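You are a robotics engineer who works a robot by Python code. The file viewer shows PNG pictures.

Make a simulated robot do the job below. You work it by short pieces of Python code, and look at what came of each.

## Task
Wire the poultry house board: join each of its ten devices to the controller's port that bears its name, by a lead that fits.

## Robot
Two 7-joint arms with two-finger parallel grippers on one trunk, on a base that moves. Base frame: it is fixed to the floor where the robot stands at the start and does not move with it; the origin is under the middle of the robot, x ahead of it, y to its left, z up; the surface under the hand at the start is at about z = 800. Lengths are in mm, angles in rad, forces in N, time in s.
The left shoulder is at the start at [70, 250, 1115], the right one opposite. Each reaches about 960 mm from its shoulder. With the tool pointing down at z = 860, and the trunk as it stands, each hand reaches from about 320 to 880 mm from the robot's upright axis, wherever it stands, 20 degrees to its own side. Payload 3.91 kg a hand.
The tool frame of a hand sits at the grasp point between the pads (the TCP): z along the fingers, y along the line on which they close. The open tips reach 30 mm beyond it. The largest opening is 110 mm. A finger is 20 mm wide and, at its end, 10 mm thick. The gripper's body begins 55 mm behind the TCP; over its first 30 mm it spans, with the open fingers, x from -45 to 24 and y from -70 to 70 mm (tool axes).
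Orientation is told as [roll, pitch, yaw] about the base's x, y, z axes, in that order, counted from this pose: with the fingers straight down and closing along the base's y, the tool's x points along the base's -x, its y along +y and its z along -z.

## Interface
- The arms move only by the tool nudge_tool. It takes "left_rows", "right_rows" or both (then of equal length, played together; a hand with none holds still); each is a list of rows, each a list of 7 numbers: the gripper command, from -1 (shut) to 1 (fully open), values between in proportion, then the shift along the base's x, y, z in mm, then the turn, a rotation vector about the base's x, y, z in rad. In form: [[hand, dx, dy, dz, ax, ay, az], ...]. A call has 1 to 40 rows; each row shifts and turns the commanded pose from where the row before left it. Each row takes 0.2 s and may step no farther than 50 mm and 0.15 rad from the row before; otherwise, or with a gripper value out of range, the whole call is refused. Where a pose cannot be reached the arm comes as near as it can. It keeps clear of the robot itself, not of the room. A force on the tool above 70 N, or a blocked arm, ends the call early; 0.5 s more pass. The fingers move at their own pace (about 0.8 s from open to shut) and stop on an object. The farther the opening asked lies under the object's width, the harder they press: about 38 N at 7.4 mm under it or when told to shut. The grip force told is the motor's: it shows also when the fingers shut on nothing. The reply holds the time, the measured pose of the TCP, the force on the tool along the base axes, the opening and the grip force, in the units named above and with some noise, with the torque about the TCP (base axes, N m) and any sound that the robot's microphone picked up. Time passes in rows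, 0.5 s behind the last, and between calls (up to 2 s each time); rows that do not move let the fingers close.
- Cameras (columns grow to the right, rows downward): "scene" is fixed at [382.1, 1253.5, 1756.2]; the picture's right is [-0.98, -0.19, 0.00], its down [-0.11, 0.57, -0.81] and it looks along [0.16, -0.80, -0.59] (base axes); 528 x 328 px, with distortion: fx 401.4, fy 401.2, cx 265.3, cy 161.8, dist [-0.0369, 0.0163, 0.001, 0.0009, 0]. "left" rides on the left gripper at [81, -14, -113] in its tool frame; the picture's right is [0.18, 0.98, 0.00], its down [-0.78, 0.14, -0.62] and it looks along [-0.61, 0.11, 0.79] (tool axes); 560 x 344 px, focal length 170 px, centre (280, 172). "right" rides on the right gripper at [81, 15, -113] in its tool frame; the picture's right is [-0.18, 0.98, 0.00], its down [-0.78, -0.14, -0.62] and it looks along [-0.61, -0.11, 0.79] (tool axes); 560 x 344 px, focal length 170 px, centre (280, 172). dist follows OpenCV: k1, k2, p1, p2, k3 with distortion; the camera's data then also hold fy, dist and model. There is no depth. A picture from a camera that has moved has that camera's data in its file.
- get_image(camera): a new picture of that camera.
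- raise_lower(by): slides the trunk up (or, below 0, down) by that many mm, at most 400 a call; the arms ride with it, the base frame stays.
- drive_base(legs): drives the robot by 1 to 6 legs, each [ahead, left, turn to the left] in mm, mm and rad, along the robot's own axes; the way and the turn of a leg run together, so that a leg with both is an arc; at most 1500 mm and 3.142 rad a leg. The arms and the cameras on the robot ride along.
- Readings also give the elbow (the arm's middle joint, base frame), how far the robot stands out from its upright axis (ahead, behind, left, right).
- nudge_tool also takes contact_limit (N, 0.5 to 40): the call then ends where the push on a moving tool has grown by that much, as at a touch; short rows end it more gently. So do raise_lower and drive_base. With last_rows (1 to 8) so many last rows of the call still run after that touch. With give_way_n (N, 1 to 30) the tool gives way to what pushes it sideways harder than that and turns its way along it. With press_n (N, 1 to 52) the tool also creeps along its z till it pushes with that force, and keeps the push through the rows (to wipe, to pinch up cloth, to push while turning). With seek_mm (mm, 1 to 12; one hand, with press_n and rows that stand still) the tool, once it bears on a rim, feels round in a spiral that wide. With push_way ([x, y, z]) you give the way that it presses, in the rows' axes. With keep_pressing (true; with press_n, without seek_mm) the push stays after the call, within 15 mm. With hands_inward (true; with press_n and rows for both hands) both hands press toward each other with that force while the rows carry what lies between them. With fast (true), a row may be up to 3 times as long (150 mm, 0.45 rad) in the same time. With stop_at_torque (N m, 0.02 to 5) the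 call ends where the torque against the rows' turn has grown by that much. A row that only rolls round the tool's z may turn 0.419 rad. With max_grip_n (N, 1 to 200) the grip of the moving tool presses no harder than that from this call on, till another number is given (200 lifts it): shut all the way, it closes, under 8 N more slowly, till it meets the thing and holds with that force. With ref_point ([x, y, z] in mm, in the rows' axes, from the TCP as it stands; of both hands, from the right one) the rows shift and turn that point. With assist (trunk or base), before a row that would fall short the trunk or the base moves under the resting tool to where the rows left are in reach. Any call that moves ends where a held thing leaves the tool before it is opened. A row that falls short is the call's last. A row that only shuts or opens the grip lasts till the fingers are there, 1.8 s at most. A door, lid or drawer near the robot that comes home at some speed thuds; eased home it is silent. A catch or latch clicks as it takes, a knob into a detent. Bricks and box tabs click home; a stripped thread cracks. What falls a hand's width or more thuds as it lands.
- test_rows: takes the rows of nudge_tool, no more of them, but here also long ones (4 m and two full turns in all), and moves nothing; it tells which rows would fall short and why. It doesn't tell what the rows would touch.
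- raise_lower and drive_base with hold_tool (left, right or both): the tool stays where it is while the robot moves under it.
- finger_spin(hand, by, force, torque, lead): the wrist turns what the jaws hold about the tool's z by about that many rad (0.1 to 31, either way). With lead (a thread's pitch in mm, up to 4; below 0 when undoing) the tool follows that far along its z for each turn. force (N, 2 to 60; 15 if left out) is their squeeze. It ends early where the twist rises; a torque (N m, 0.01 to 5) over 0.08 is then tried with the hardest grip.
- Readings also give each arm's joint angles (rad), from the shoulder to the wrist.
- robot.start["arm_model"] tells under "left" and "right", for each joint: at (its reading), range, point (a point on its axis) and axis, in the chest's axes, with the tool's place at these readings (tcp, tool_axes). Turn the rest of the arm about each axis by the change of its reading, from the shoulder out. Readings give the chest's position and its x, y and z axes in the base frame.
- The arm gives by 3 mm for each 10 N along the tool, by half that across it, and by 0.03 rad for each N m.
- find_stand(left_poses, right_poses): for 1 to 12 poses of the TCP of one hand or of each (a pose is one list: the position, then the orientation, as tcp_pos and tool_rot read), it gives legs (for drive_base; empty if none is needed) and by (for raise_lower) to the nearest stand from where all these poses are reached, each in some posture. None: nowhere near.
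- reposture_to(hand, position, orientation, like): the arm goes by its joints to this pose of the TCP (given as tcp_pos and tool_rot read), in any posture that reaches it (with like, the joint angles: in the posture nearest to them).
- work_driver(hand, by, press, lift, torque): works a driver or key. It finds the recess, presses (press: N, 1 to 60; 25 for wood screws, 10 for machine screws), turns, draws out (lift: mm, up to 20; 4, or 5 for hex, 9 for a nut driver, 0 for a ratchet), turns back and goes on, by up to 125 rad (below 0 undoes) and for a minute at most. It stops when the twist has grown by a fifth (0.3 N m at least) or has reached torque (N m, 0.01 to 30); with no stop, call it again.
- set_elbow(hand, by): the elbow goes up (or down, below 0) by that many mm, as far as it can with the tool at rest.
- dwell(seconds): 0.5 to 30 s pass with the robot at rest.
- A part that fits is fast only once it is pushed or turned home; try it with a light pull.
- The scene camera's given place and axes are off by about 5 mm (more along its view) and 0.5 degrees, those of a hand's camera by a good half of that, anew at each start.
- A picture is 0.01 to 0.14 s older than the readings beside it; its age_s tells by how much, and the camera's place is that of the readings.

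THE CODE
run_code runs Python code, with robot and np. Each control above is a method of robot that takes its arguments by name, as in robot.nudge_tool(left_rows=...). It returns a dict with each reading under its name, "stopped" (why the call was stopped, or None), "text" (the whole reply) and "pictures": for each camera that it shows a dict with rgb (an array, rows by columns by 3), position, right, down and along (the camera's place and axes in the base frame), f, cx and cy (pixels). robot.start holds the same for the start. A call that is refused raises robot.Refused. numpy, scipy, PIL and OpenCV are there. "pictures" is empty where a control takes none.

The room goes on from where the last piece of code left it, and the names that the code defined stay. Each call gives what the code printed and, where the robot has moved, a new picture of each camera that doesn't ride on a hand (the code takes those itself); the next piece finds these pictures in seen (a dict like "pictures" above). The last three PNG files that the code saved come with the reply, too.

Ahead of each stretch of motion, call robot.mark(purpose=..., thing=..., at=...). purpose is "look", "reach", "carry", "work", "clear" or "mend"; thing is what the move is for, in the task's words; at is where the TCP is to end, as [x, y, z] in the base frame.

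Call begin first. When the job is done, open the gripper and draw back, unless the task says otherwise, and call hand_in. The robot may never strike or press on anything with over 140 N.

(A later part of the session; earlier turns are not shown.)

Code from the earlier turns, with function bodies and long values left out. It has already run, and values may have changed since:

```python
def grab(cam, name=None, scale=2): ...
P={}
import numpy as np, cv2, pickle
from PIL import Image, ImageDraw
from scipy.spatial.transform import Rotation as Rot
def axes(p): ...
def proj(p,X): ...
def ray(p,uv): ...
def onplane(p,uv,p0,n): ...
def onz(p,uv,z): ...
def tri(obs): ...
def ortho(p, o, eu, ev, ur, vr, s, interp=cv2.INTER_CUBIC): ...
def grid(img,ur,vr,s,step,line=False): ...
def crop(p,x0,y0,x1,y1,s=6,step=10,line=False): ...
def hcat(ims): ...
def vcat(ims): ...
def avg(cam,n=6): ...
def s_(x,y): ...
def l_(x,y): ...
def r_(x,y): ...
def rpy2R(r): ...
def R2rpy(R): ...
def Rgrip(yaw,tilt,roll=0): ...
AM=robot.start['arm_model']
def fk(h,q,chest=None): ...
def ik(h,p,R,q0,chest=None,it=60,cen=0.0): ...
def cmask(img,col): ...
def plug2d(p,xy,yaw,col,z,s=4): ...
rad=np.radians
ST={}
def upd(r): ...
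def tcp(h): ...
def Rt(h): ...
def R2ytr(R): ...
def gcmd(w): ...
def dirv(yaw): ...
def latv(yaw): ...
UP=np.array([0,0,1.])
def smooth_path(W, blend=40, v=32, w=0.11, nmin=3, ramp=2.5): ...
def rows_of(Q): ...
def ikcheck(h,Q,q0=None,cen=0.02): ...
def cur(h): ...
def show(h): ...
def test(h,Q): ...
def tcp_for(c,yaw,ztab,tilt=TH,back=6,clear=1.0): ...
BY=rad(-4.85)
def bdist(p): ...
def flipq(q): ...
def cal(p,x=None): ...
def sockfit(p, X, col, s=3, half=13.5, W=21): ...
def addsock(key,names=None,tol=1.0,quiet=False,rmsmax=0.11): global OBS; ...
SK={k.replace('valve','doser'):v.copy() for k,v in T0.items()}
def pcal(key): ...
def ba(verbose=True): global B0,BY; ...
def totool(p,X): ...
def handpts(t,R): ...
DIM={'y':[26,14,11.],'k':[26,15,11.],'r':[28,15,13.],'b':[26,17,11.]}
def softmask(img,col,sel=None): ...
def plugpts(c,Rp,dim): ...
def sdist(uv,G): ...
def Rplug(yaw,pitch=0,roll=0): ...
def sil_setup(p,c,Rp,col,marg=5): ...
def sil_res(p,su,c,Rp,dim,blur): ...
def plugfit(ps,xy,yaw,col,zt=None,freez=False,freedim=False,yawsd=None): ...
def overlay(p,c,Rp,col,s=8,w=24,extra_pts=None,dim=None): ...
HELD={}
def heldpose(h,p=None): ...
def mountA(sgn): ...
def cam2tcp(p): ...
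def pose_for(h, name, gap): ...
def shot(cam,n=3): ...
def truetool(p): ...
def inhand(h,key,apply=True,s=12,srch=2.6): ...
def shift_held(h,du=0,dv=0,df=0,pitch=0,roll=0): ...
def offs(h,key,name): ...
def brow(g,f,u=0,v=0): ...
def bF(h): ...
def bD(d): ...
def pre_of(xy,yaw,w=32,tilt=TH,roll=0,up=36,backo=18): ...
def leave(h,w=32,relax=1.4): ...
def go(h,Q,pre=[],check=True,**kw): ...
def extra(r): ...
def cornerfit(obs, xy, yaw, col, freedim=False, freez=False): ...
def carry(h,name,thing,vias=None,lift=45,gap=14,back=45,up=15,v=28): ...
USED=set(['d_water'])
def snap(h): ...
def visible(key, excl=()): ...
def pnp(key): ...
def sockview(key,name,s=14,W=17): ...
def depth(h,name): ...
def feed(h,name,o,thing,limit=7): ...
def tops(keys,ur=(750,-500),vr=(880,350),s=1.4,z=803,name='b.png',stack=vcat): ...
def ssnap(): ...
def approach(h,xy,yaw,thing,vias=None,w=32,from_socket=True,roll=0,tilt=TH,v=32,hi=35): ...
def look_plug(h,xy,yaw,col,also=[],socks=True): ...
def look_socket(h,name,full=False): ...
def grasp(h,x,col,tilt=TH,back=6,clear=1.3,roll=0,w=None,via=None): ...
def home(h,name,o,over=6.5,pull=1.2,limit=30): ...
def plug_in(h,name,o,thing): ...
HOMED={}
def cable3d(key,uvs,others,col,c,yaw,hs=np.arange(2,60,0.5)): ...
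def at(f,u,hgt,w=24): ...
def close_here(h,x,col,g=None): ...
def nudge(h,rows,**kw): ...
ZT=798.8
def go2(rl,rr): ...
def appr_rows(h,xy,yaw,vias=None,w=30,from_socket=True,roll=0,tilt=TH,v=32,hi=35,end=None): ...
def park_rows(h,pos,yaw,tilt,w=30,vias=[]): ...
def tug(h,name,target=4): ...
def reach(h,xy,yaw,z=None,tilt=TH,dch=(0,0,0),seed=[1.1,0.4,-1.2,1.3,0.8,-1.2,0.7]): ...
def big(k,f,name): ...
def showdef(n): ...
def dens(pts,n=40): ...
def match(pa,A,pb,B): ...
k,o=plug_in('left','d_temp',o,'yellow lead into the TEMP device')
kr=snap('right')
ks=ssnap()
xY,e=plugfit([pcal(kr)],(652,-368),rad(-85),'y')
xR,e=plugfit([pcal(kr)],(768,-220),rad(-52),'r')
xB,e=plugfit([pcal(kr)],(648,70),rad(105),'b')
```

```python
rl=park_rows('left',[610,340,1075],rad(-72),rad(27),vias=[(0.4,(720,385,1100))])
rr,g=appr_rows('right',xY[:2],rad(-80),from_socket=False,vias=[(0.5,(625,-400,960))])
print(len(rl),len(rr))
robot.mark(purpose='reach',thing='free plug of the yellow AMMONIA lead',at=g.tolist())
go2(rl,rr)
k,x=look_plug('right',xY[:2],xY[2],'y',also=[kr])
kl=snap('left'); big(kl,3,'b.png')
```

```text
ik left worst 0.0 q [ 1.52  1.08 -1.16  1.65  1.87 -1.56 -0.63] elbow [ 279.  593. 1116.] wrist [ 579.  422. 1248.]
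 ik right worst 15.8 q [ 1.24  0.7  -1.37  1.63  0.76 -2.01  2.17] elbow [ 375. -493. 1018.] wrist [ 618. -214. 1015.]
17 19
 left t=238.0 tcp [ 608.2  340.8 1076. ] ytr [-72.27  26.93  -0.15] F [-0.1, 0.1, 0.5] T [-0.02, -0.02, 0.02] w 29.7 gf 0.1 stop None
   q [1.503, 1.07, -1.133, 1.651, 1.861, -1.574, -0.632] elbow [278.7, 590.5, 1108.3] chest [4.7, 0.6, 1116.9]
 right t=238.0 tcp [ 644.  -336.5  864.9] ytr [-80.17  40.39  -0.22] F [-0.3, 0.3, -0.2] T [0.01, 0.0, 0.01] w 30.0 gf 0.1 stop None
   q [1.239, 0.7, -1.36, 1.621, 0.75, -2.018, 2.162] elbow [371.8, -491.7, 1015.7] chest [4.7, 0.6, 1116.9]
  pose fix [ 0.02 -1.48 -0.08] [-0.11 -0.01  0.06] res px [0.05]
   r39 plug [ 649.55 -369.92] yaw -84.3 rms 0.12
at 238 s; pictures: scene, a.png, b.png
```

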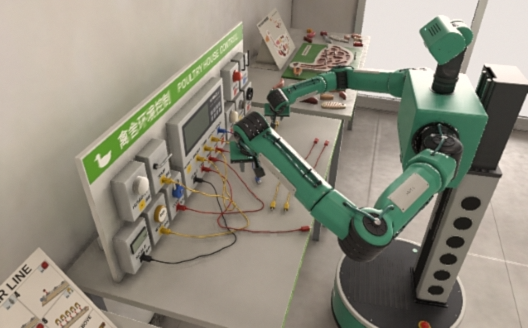

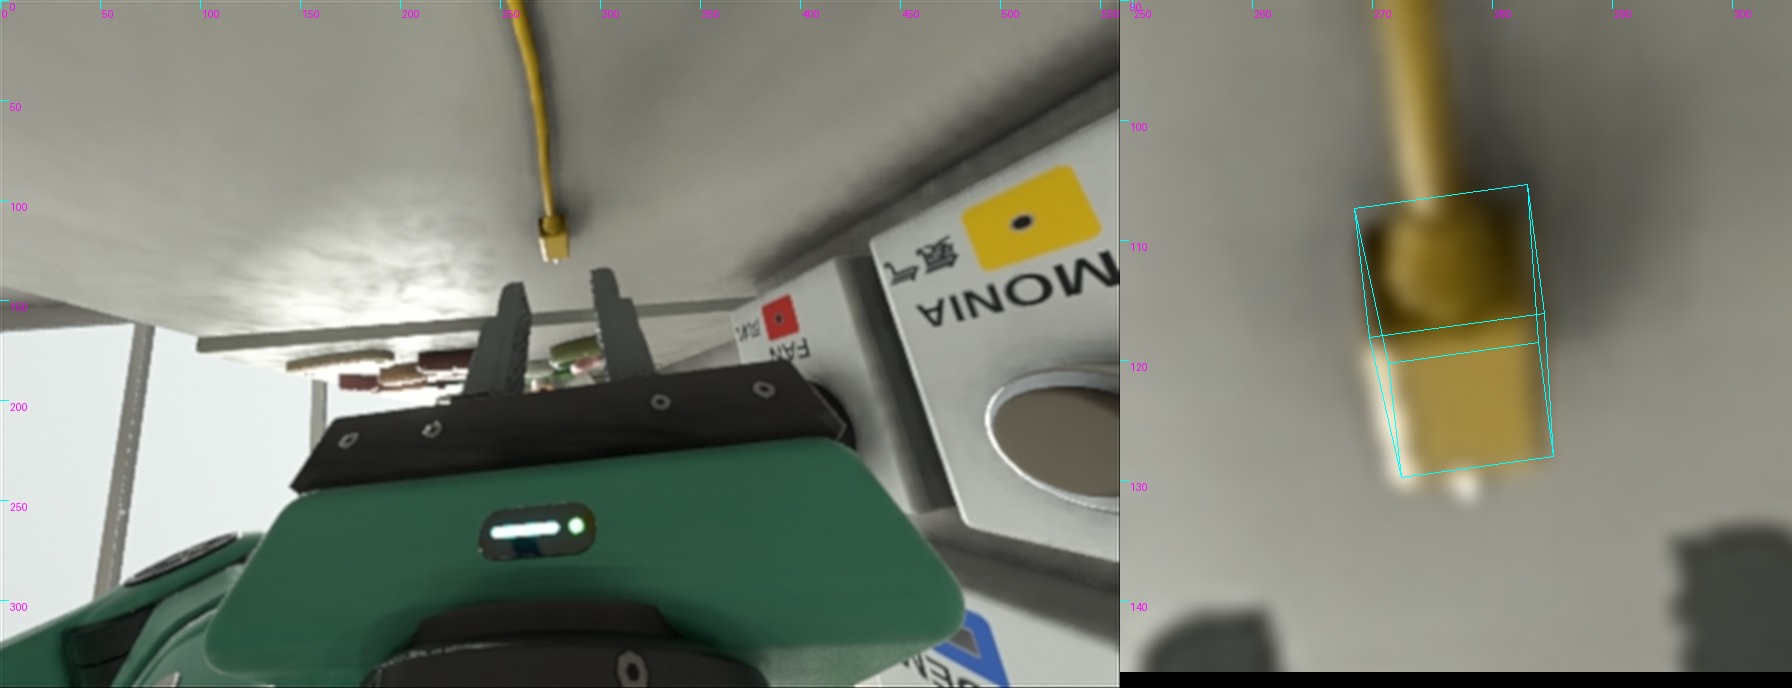

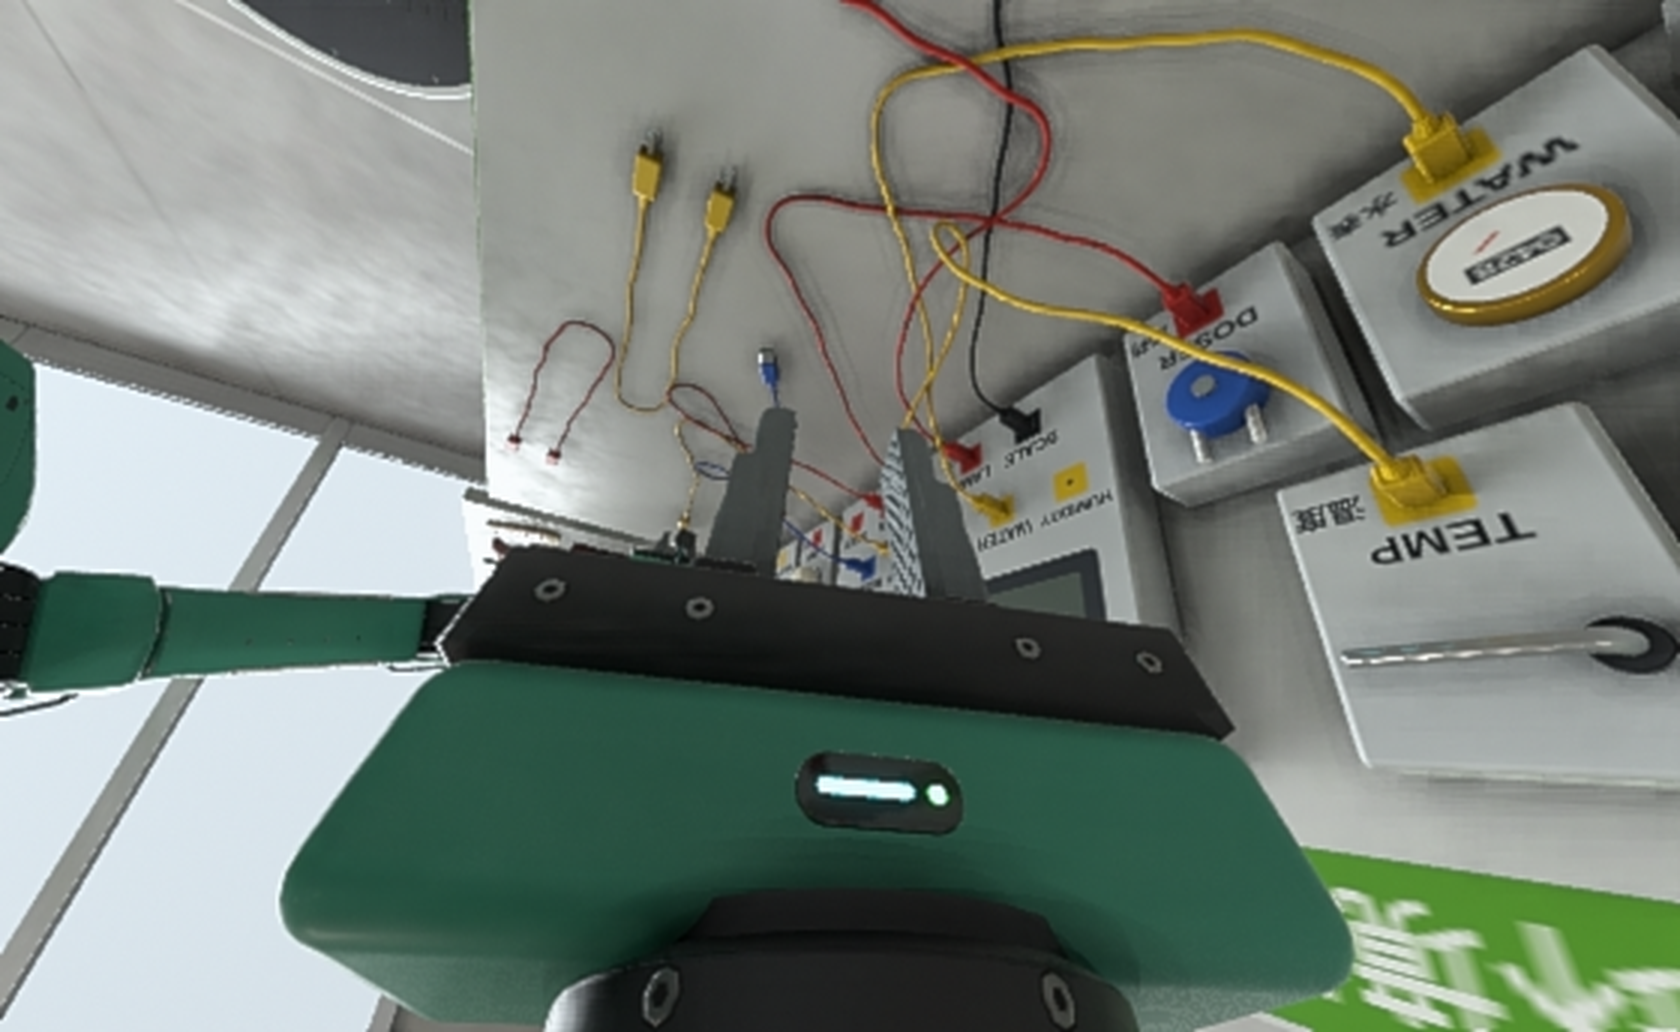

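```python
x1,e=plugfit([pcal(k)],x[:2],x[2],'y'); print(x1[:2],np.degrees(x1[2]),e)
xg=x.copy(); xg[:2]=(x[:2]+x1[:2])/2+dirv(x[2])[:2]*0.3; xg[2]=rad(-79); print(xg[:3])
k,d=grasp('right',xg,'y',back=6.5); print(d)
```

```text
[ 649.76 -371.06] -84.14478508963268 0.12886157528707007
[ 649.68 -370.78   -1.38]
 right t=240.2 tcp [ 646.6 -350.2  831.5] ytr [-79.21  39.88   0.18] F [0.5, 0.3, 0.2] T [0.01, -0.03, -0.02] w 13.9 gf 38.4 stop None
   q [1.244, 0.724, -1.452, 1.595, 0.764, -1.904, 2.183] elbow [368.3, -500.0, 1016.0] chest [3.9, 1.2, 1115.1]
  aimed [ 646.22 -352.99  829.51]
   r40 plug in tool [ 2.    0.   31.86] lat -0.5
  in hand: front-top 0.65 rear-top 0.58 rear-bottom 0.92
[np.float64(0.649997390852923), np.float64(0.5770068268028076), np.float64(0.9211938347797266)]
at 240 s; pictures: scene, a.png
```

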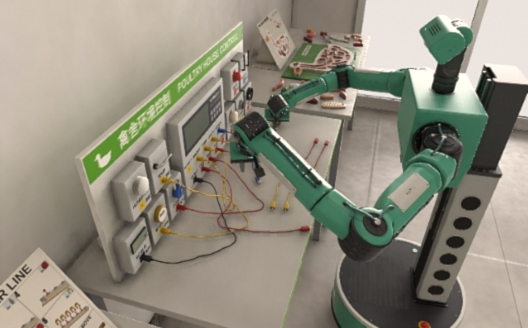

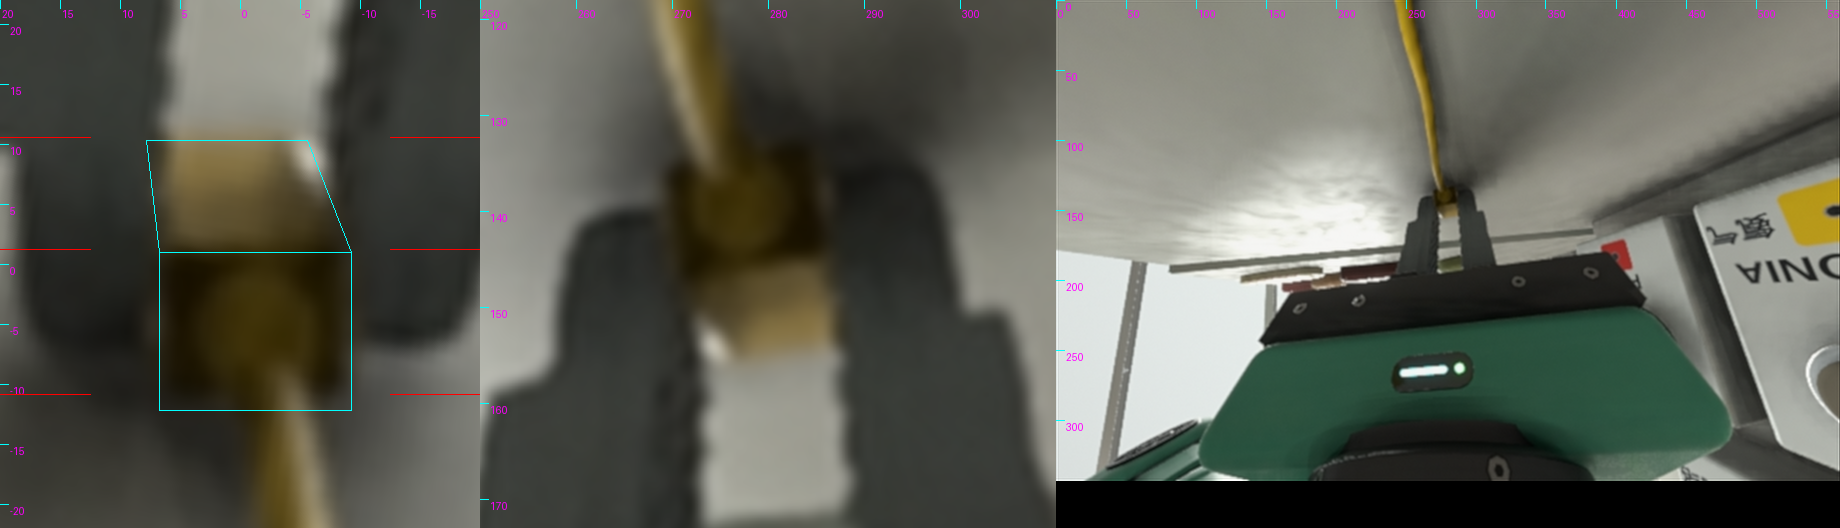

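```python
kk=[snap('right') for i in range(3)]
T=np.array([P[a]['tcp'] for a in [k]+kk]); print(T, tcp('right'))
t=T.mean(0); R=Rot.from_matrix([P[a]['R'] for a in [k]+kk]).mean().as_matrix()
c=np.array([xg[0],xg[1],ZT+DIM['y'][2]/2]); ct=(c-t)@R; print(ct, HELD['right']['c'], DIM)
ct[1]=0; HELD['right']['c']=ct
for a in kk: d,I=inhand('right',a)
```

```text
[[ 647.02 -352.34  831.57]
 [ 647.02 -352.34  831.57]
 [ 647.02 -352.34  831.57]
 [ 647.02 -352.34  831.57]] [ 646.6 -350.2  831.5]
[ 2.89 -0.89 32.47] [ 2.    0.   31.86] {'y': [26, 14.6, 12.0], 'k': [26, 14.6, 12.0], 'r': [26, 14.6, 12.0], 'b': [26, 14.6, 12.0]}
  in hand: front-top 1.82 rear-top 1.67 rear-bottom 2.09
  in hand: front-top 1.82 rear-top 1.67 rear-bottom 2.09
  in hand: front-top 1.82 rear-top 1.67 rear-bottom 2.09
at 240 s; pictures: none, as the robot has not moved
```

```python
HELD['right']['c']=np.array([2.0,0,31.86]); shift_held('right',dv=0.45,df=0.5)
carry('right','d_amm','yellow lead to the AMMONIA device',lift=40,back=40,up=12)
k,d,o=look_socket('right','d_amm'); print(d,o)
kl=snap('left'); crop(pcal(kl),150,90,330,210,7,10).save('b.png')
```

```text
ik right worst 0.0 q [ 1.39  0.84 -1.55  1.62  0.85 -1.06  1.06] elbow [ 347. -534. 1066.] wrist [ 622. -289. 1026.]
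 right t=243.9 tcp [ 744.4 -301.2  876.1] ytr [-4.45 39.59  0.09] F [0.0, 0.9, -0.3] T [-0.01, -0.01, -0.03] w 13.9 gf 37.7 stop None
   q [1.356, 0.848, -1.499, 1.625, 0.841, -1.068, 1.031] elbow [344.8, -538.4, 1061.2] chest [3.9, 1.0, 1114.7]
  pose fix [-0.14 -0.27 -0.88] [-0.03 -0.02  0.05] res px [0.04 0.03 0.03]
  in hand: front-top -0.29 rear-top 0.06 rear-bottom 0.94
  to go: ahead 16.50 left 2.73 up 0.53 | plug yaw off 0.50 pitch -0.29 roll 0.06
   r44
[np.float64(-0.29194464400571685), np.float64(0.06437558004839712), np.float64(0.9390995910193497)] [16.5   2.73  0.53]
at 244 s; pictures: scene, a.png, b.png
```

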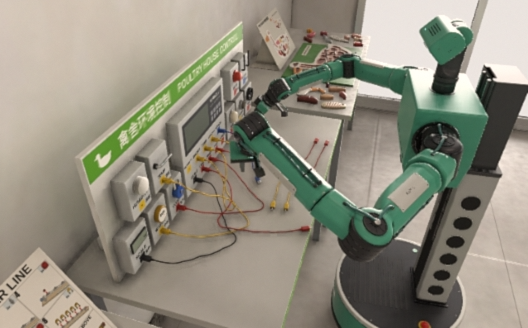

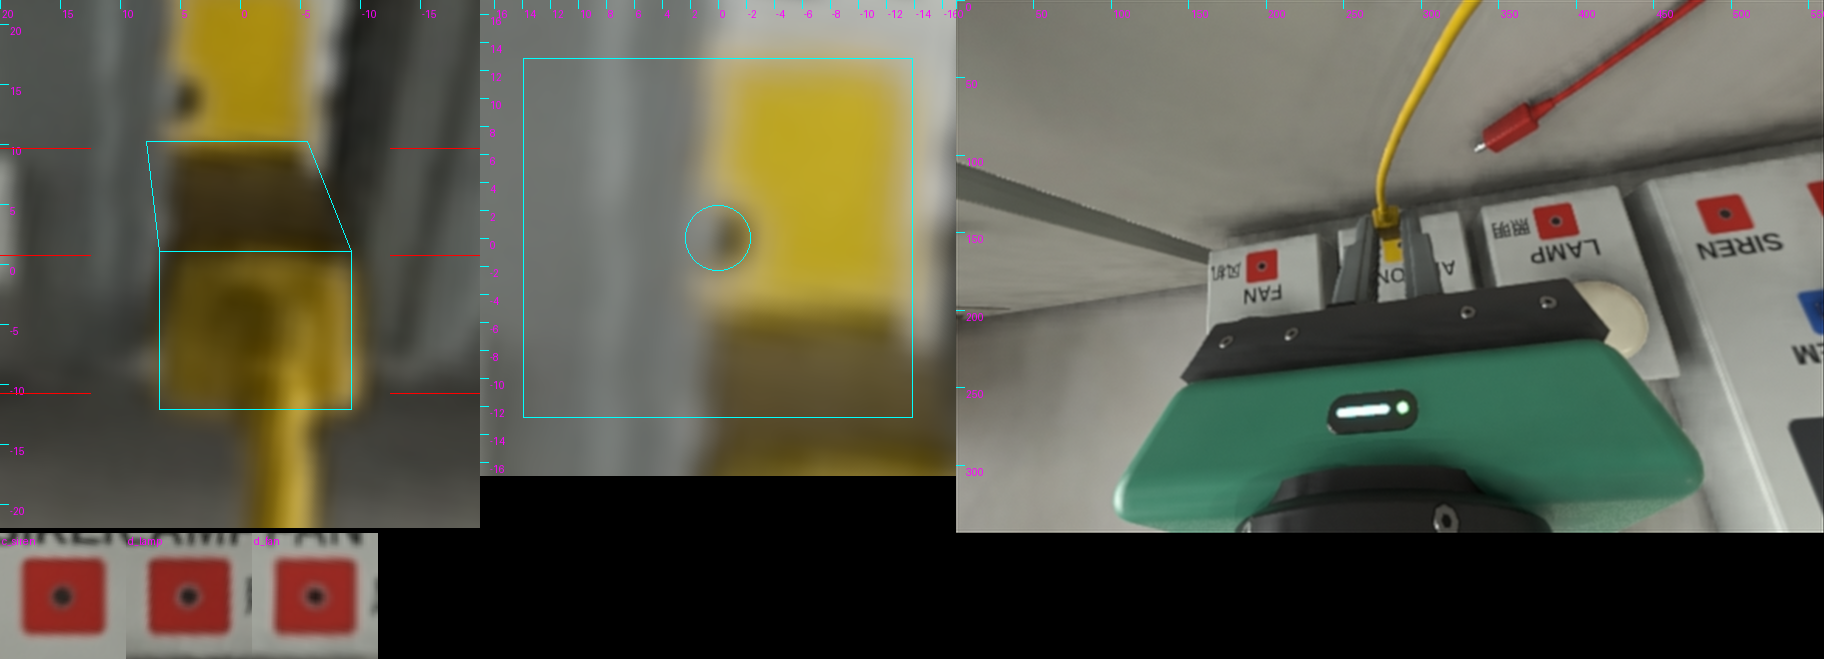

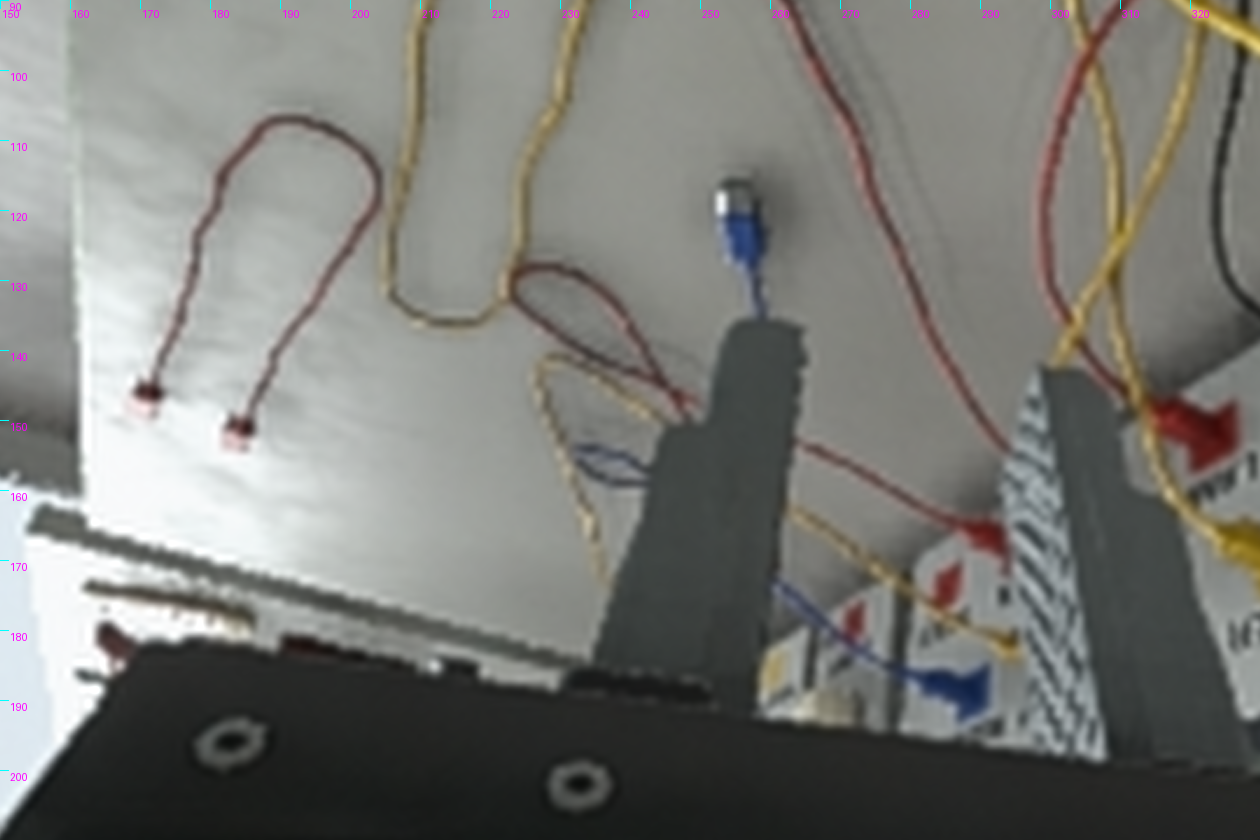

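```python
k,o=plug_in('right','d_amm',o+np.array([0,0.1,-0.1]),'yellow lead into the AMMONIA device'); print(HOMED.get('d_amm'))
if HOMED.get('d_amm',(0,0))[0] and HOMED['d_amm'][1]<1.5: tug('right','d_amm')
kl=snap('left'); ks=ssnap(); kr2=snap('right')
tops([kl,ks],ur=(400,-500),vr=(860,350),s=1.6,name='c.png'); big(kr2,2,'a.png')
crop(pcal(kl),244,105,270,138,28,5).save('b.png')
```

```text
>> stopped in row 13 (right hand): the force on the tool changed by as much as was asked; the commanded pose now lies on the row's line, as far along as the tool got
  moved [26.95  2.93  1.3 ] F [ 0.04 -2.81  0.4 ] w 13.9
   r45 3 sockets  to go: ahead -9.44 left -0.47 up 0.10 | plug yaw off 0.22 pitch -0.42 roll -0.09
   >> heard: snap
  moved [ 3.55  0.71 -0.2 ] F [-0.  -1.1  0.9] w 13.9
   r46 2 sockets  to go: ahead -13.91 left -0.16 up 0.17 | plug yaw off 0.29 pitch -0.34 roll -0.05
(True, np.float64(-0.004845652880471119))
  tug [3.6  0.11 1.6 ]
   r47 2 sockets  to go: ahead -13.89 left -0.22 up 0.12 | plug yaw off 0.31 pitch -0.08 roll -0.04
at 251 s; pictures: scene, c.png, a.png, b.png
```

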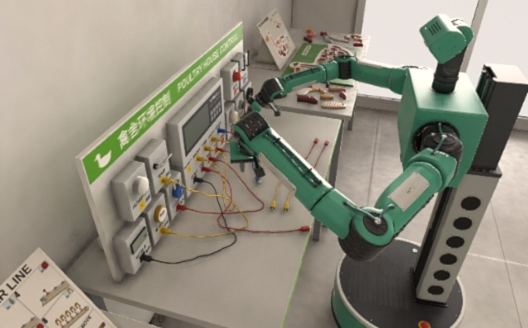

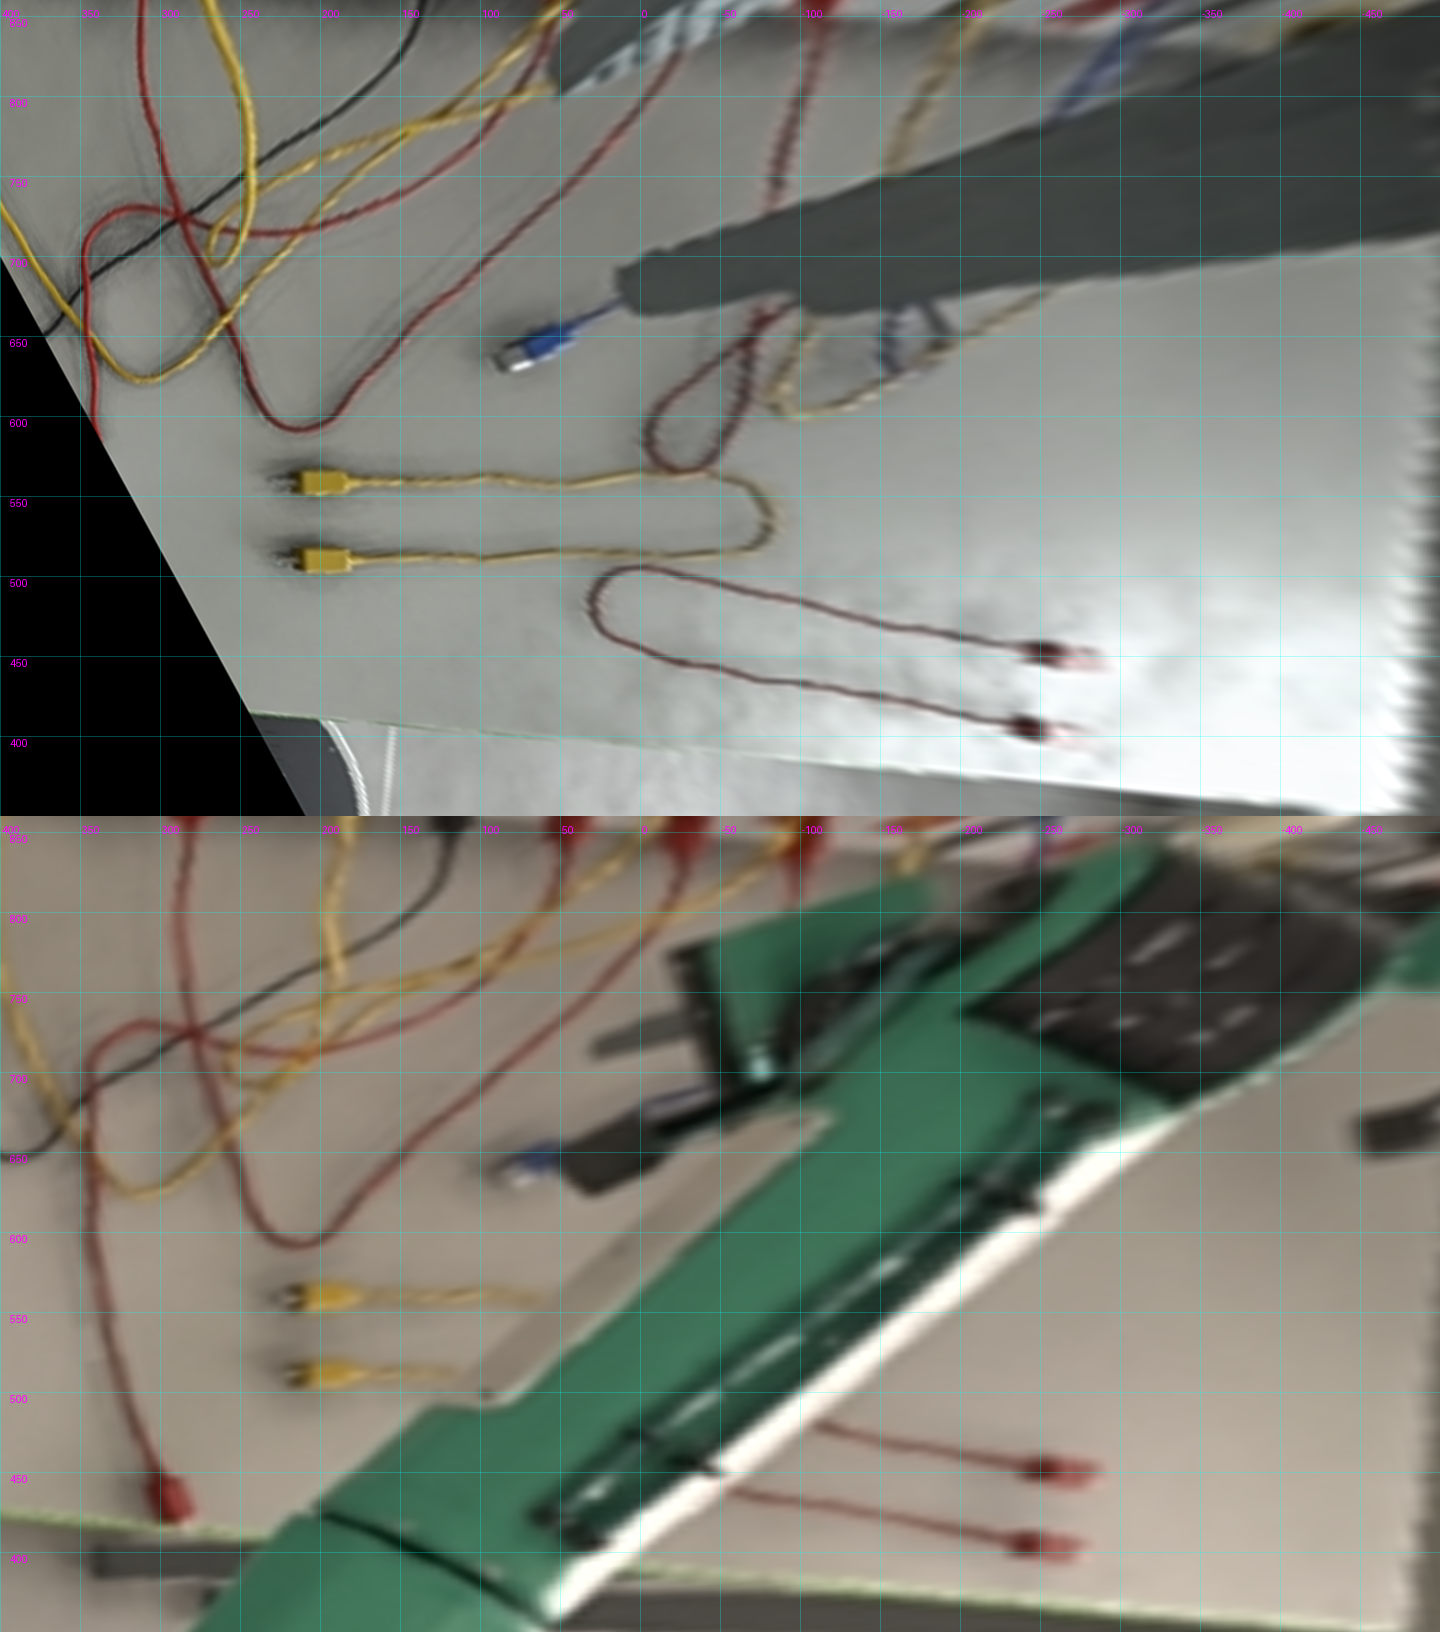

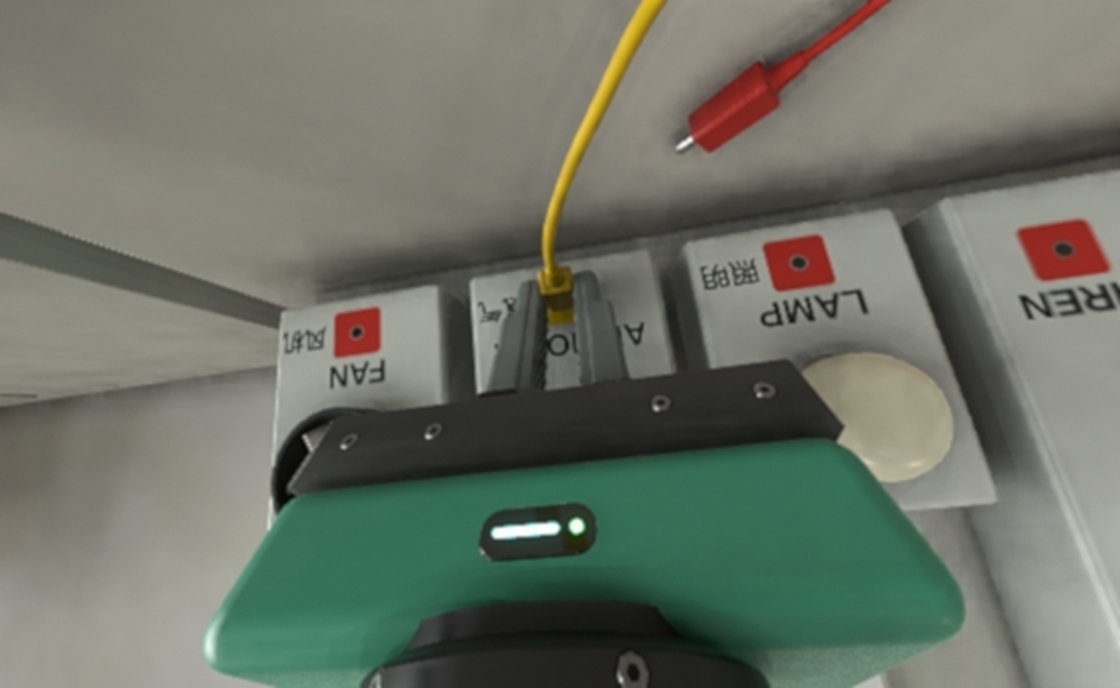

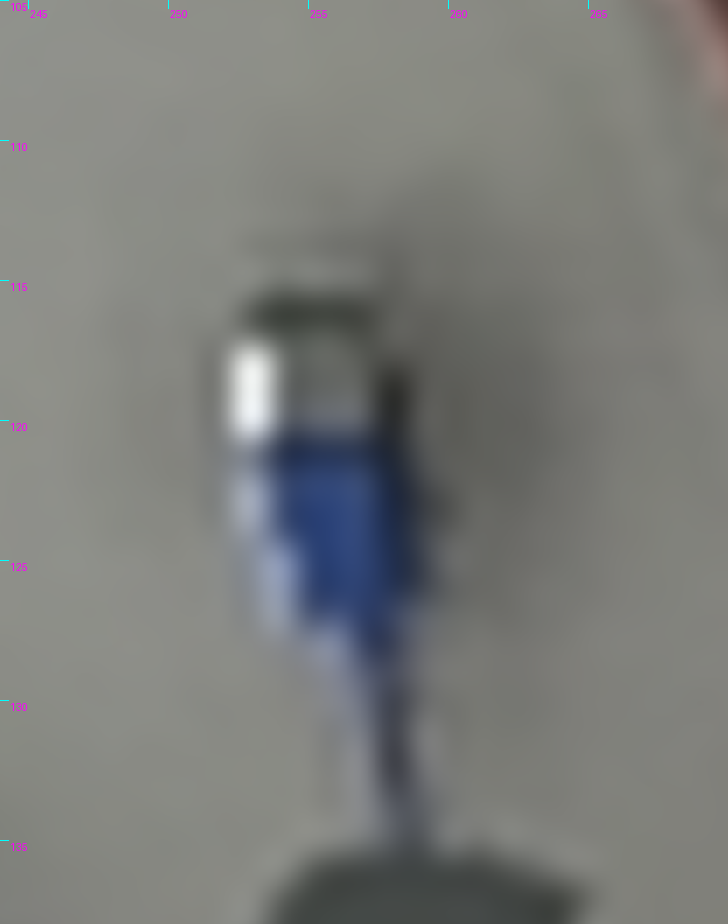

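```python
addsock(kr2,visible(kr2),tol=0.9,quiet=True); pnp(kr2)
xR,e=plugfit([pcal(kr2)],(764,-223),rad(-55),'r'); print('R3a',xR[:2],np.degrees(xR[2]),e)
S=SK['d_lamp']; print(S, SK['c_siren'], SK['d_fan'])
def domepts(zc,r,hh,r0=0):
    o=[]
    for a in np.linspace(0,2*np.pi,16,endpoint=False):
        for b in (0,0.5,1.0,1.57):
            o.append(np.r_[S[:2],zc]+r*np.cos(b)*(latv(BY)*np.cos(a)+UP*np.sin(a))-dirv(BY)*(r0+(hh-r0)*np.sin(b)))
    return np.array(o)
ims=[]
D=domepts(905,20,27,8)
for key in (kr,kr2,'r39','l50' if 'l50' in P else kr):
    p=pcal(key); u=proj(p,np.r_[S[:2],905]-dirv(BY)*10)
    if not(0<u[0]<560 and 0<u[1]<344): continue
    w=50 if key==kr2 else 25; s=250/w; x0,y0=int(u[0]-w),int(u[1]-w); im=crop(p,x0,y0,x0+2*w,y0+2*w,s,10); dr=ImageDraw.Draw(im)
    for q in (proj(p,D)-[x0,y0])*s: dr.ellipse([q[0]-1.5,q[1]-1.5,q[0]+1.5,q[1]+1.5],fill=(255,0,255))
    ims.append(im)
kS=[a for a in P if P[a]['cam']=='scene'][-5]
p=pcal(kS); u=proj(p,np.r_[S[:2],905]-dirv(BY)*10); w=16; s=250/w; x0,y0=int(u[0]-w),int(u[1]-w); im=crop(p,x0,y0,x0+2*w,y0+2*w,s,10); dr=ImageDraw.Draw(im)
for q in (proj(p,D)-[x0,y0])*s: dr.ellipse([q[0]-1.5,q[1]-1.5,q[0]+1.5,q[1]+1.5],fill=(255,0,255))
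hcat(ims+[im]).save('a.png')
# hand body outline in the right camera
p=pcal(kr2); t,R=truetool(p); im=crop(p,60,120,520,344,3,50); dr=ImageDraw.Draw(im)
for yy in (57,70):
    V=np.array([(24,-yy,-55),(24,yy,-55),(24,yy,-85),(24,-yy,-85),(24,-yy,-55)]); uv=(proj(p,t+V@R.T)-[60,120])*3; dr.line([tuple(a) for a in uv],fill=(255,0,255))
im.save('b.png')
```

```text
pose fix [ 0.02 -1.1  -0.01] [-0.06 -0.02  0.08] res px [0.05 0.01]
R3a [ 764.51 -223.4 ] -52.069999427774476 0.0770604847610743
[ 817.4  -189.91  851.1 ] [826.61 -83.4  864.12] [ 797.58 -419.    851.08]
at 251 s; pictures: a.png, b.png
```

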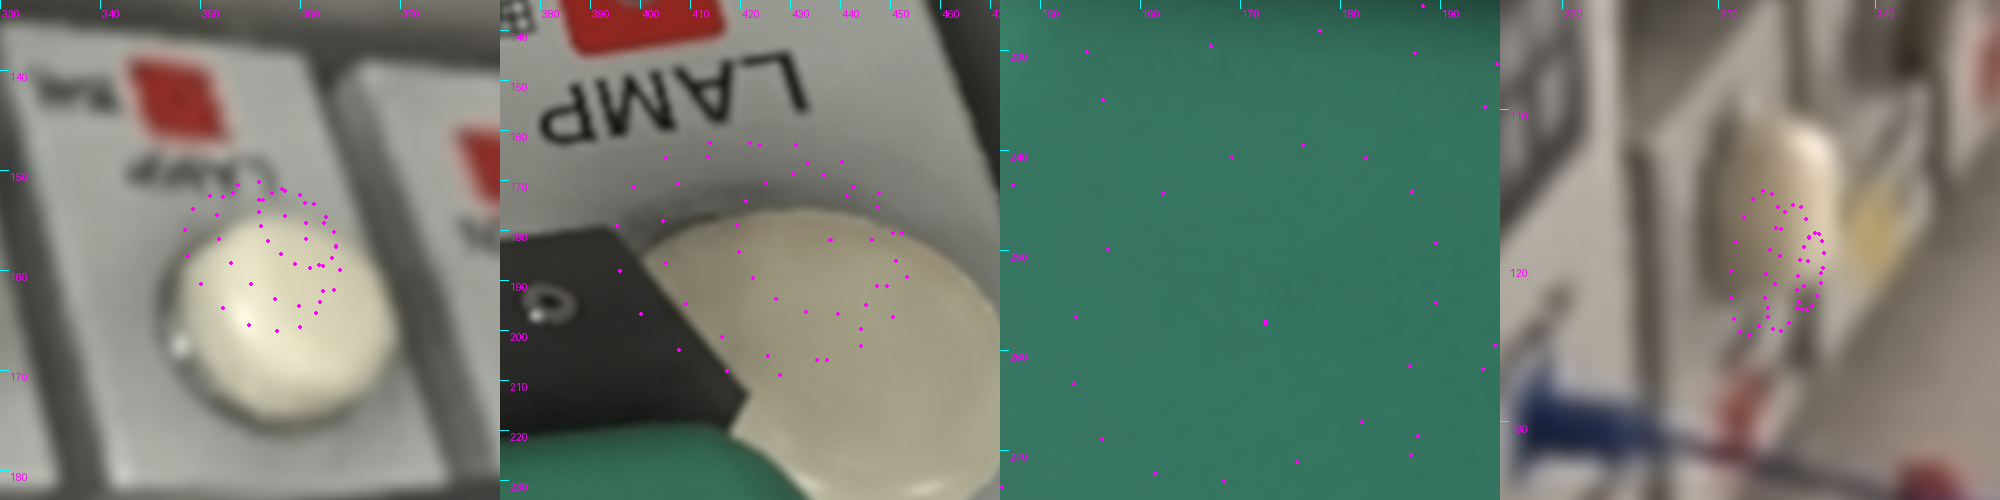

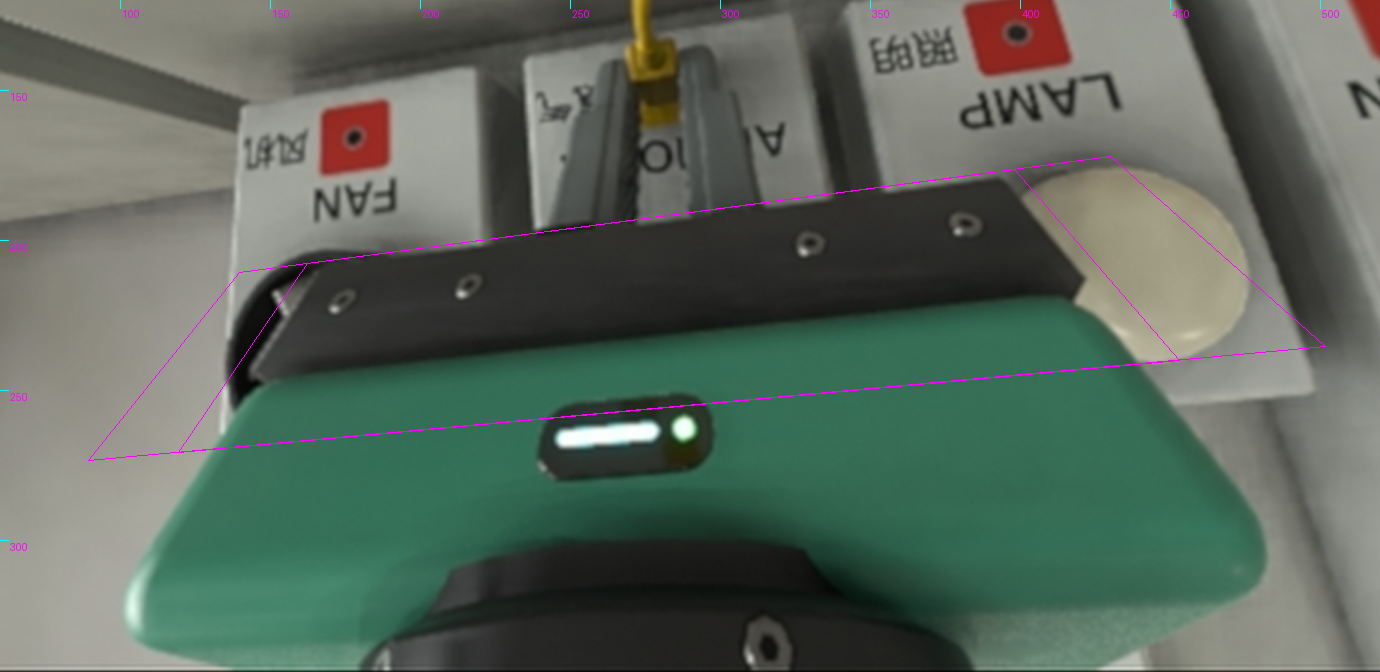

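```python
DD=domepts(922,28,29,10)
def boxclear(Qs,pts,hw=57):
    m=1e9
    for q in Qs:
        L=(pts-q[:3])@Rgrip(*q[3:6]); lo=np.array([-45,-hw,-150]); hi=np.array([24,hw,-55])
        m=min(m,np.linalg.norm(np.maximum(0,np.maximum(lo-L,L-hi)),axis=1).min())
    return m
for yw in (-52,-46,-42,-38):
    pre,g=pre_of(xR[:2],rad(yw),30); G=np.r_[g,pre[3:]]
    Qs=np.linspace(pre,G,6); Ql=np.linspace(G,G+np.r_[-15,0,70,0,0,0,0],8)
    print(yw,g.round(),[round(boxclear(Qs,DD,hw),1) for hw in(57,70)],[round(boxclear(Ql,DD,hw),1) for hw in(57,70)])
```

```text
-52 [ 754. -210.  829.] [np.float64(3.7), np.float64(2.0)] [np.float64(0.0), np.float64(0.0)]
-46 [ 752. -211.  829.] [np.float64(8.4), np.float64(6.9)] [np.float64(5.2), np.float64(4.0)]
-42 [ 751. -212.  829.] [np.float64(12.0), np.float64(10.6)] [np.float64(9.3), np.float64(8.4)]
-38 [ 751. -213.  829.] [np.float64(15.9), np.float64(14.7)] [np.float64(13.3), np.float64(13.0)]
at 251 s; pictures: none, as the robot has not moved
```

```python
approach('right',xR[:2],rad(-38),'free plug of the red FAN lead',vias=[(0.5,(722,-250,915))],w=32,hi=25)
k,x=look_plug('right',xR[:2],xR[2],'r',also=[kr2])
```

```text
ik right worst 0.0 q [ 1.33  0.51 -1.5   1.51  0.68 -1.59  1.68] elbow [ 421. -427. 1039.] wrist [ 636. -126. 1015.]
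 right t=253.9 tcp [ 732.8 -201.4  866.8] ytr [-37.78  39.94   0.18] F [-0.3, -0.7, 0.5] T [-0.02, 0.02, 0.01] w 31.8 gf 0.0 stop None
   q [1.353, 0.515, -1.515, 1.525, 0.688, -1.585, 1.689] elbow [419.9, -431.6, 1041.1] chest [4.5, 2.5, 1117.2]
  pose fix [ 0.35 -0.6   0.18] [-0.02 -0.02  0.05] res px [0.03 0.04]
   r49 plug [ 764.38 -223.56] yaw -51.9 rms 0.10
at 254 s; pictures: scene, a.png
```

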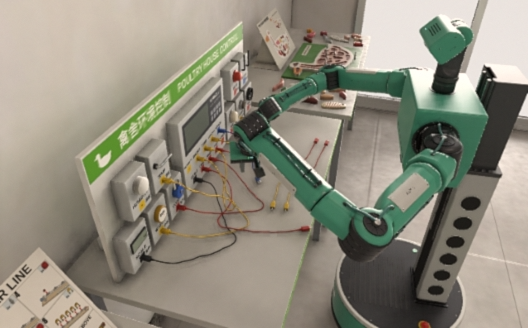

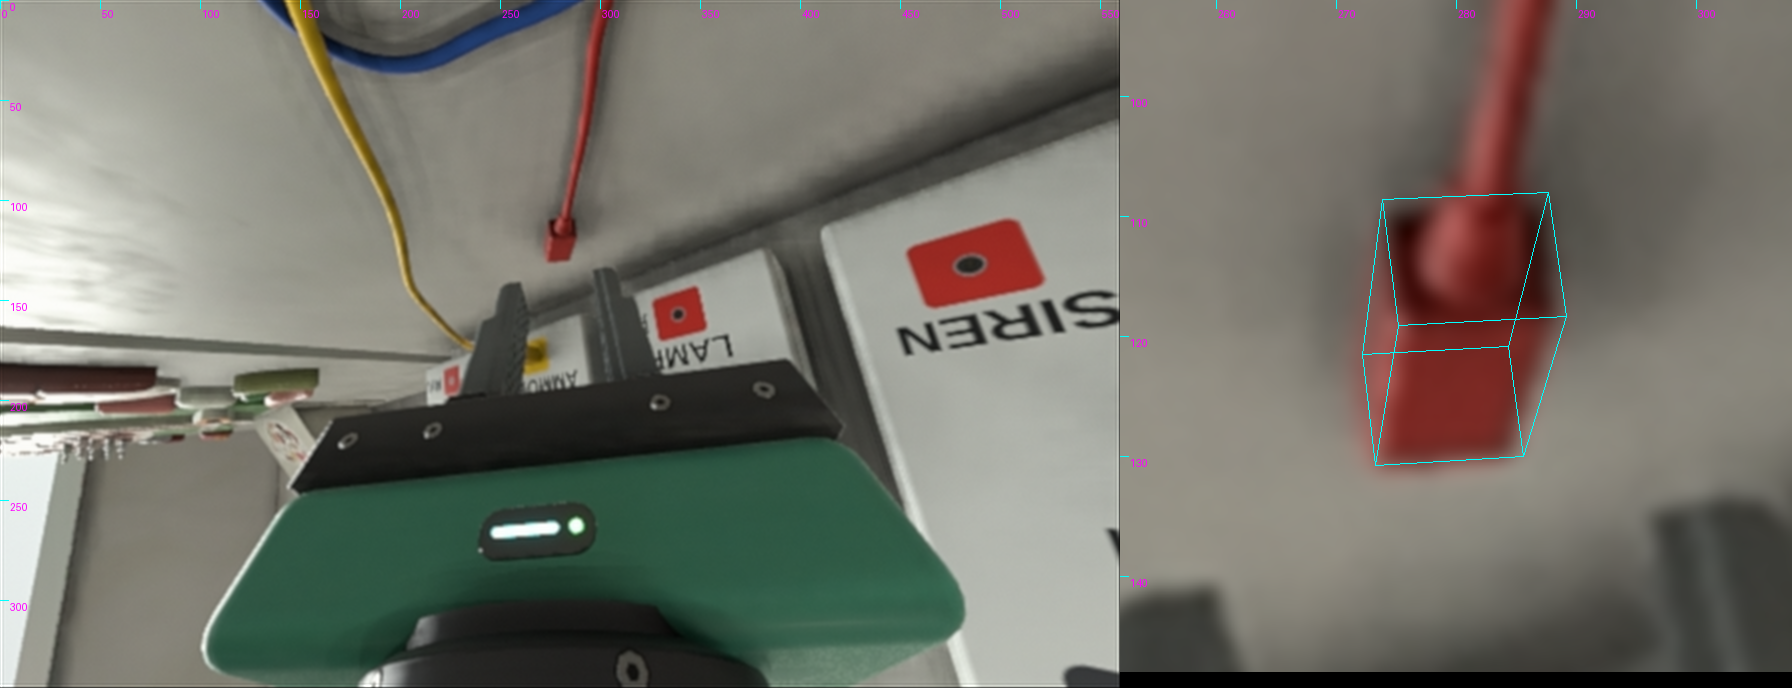

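```python
xg=x.copy(); xg[2]=rad(-39)
k,d=grasp('right',xg,'r',back=6.5); print(d)
kl=snap('left'); crop(pcal(kl),150,90,330,210,7,10).save('b.png')
```

```text
right t=256.2 tcp [ 751.5 -212.   829.3] ytr [-39.22  39.94  -0.18] F [0.2, -0.5, 2.1] T [0.01, -0.03, 0.03] w 14.1 gf 38.4 stop None
   q [1.306, 0.485, -1.522, 1.412, 0.651, -1.517, 1.679] elbow [421.6, -418.2, 1024.0] chest [4.2, 2.7, 1117.2]
  aimed [ 750.3  -212.15  829.51]
   r50 plug in tool [ 2.43  0.   29.97] lat -0.2
  in hand: front-top 0.35 rear-top 1.21 rear-bottom 1.19
[np.float64(0.34544872912680247), np.float64(1.2132423540258417), np.float64(1.1870167224389487)]
at 256 s; pictures: scene, a.png, b.png
```

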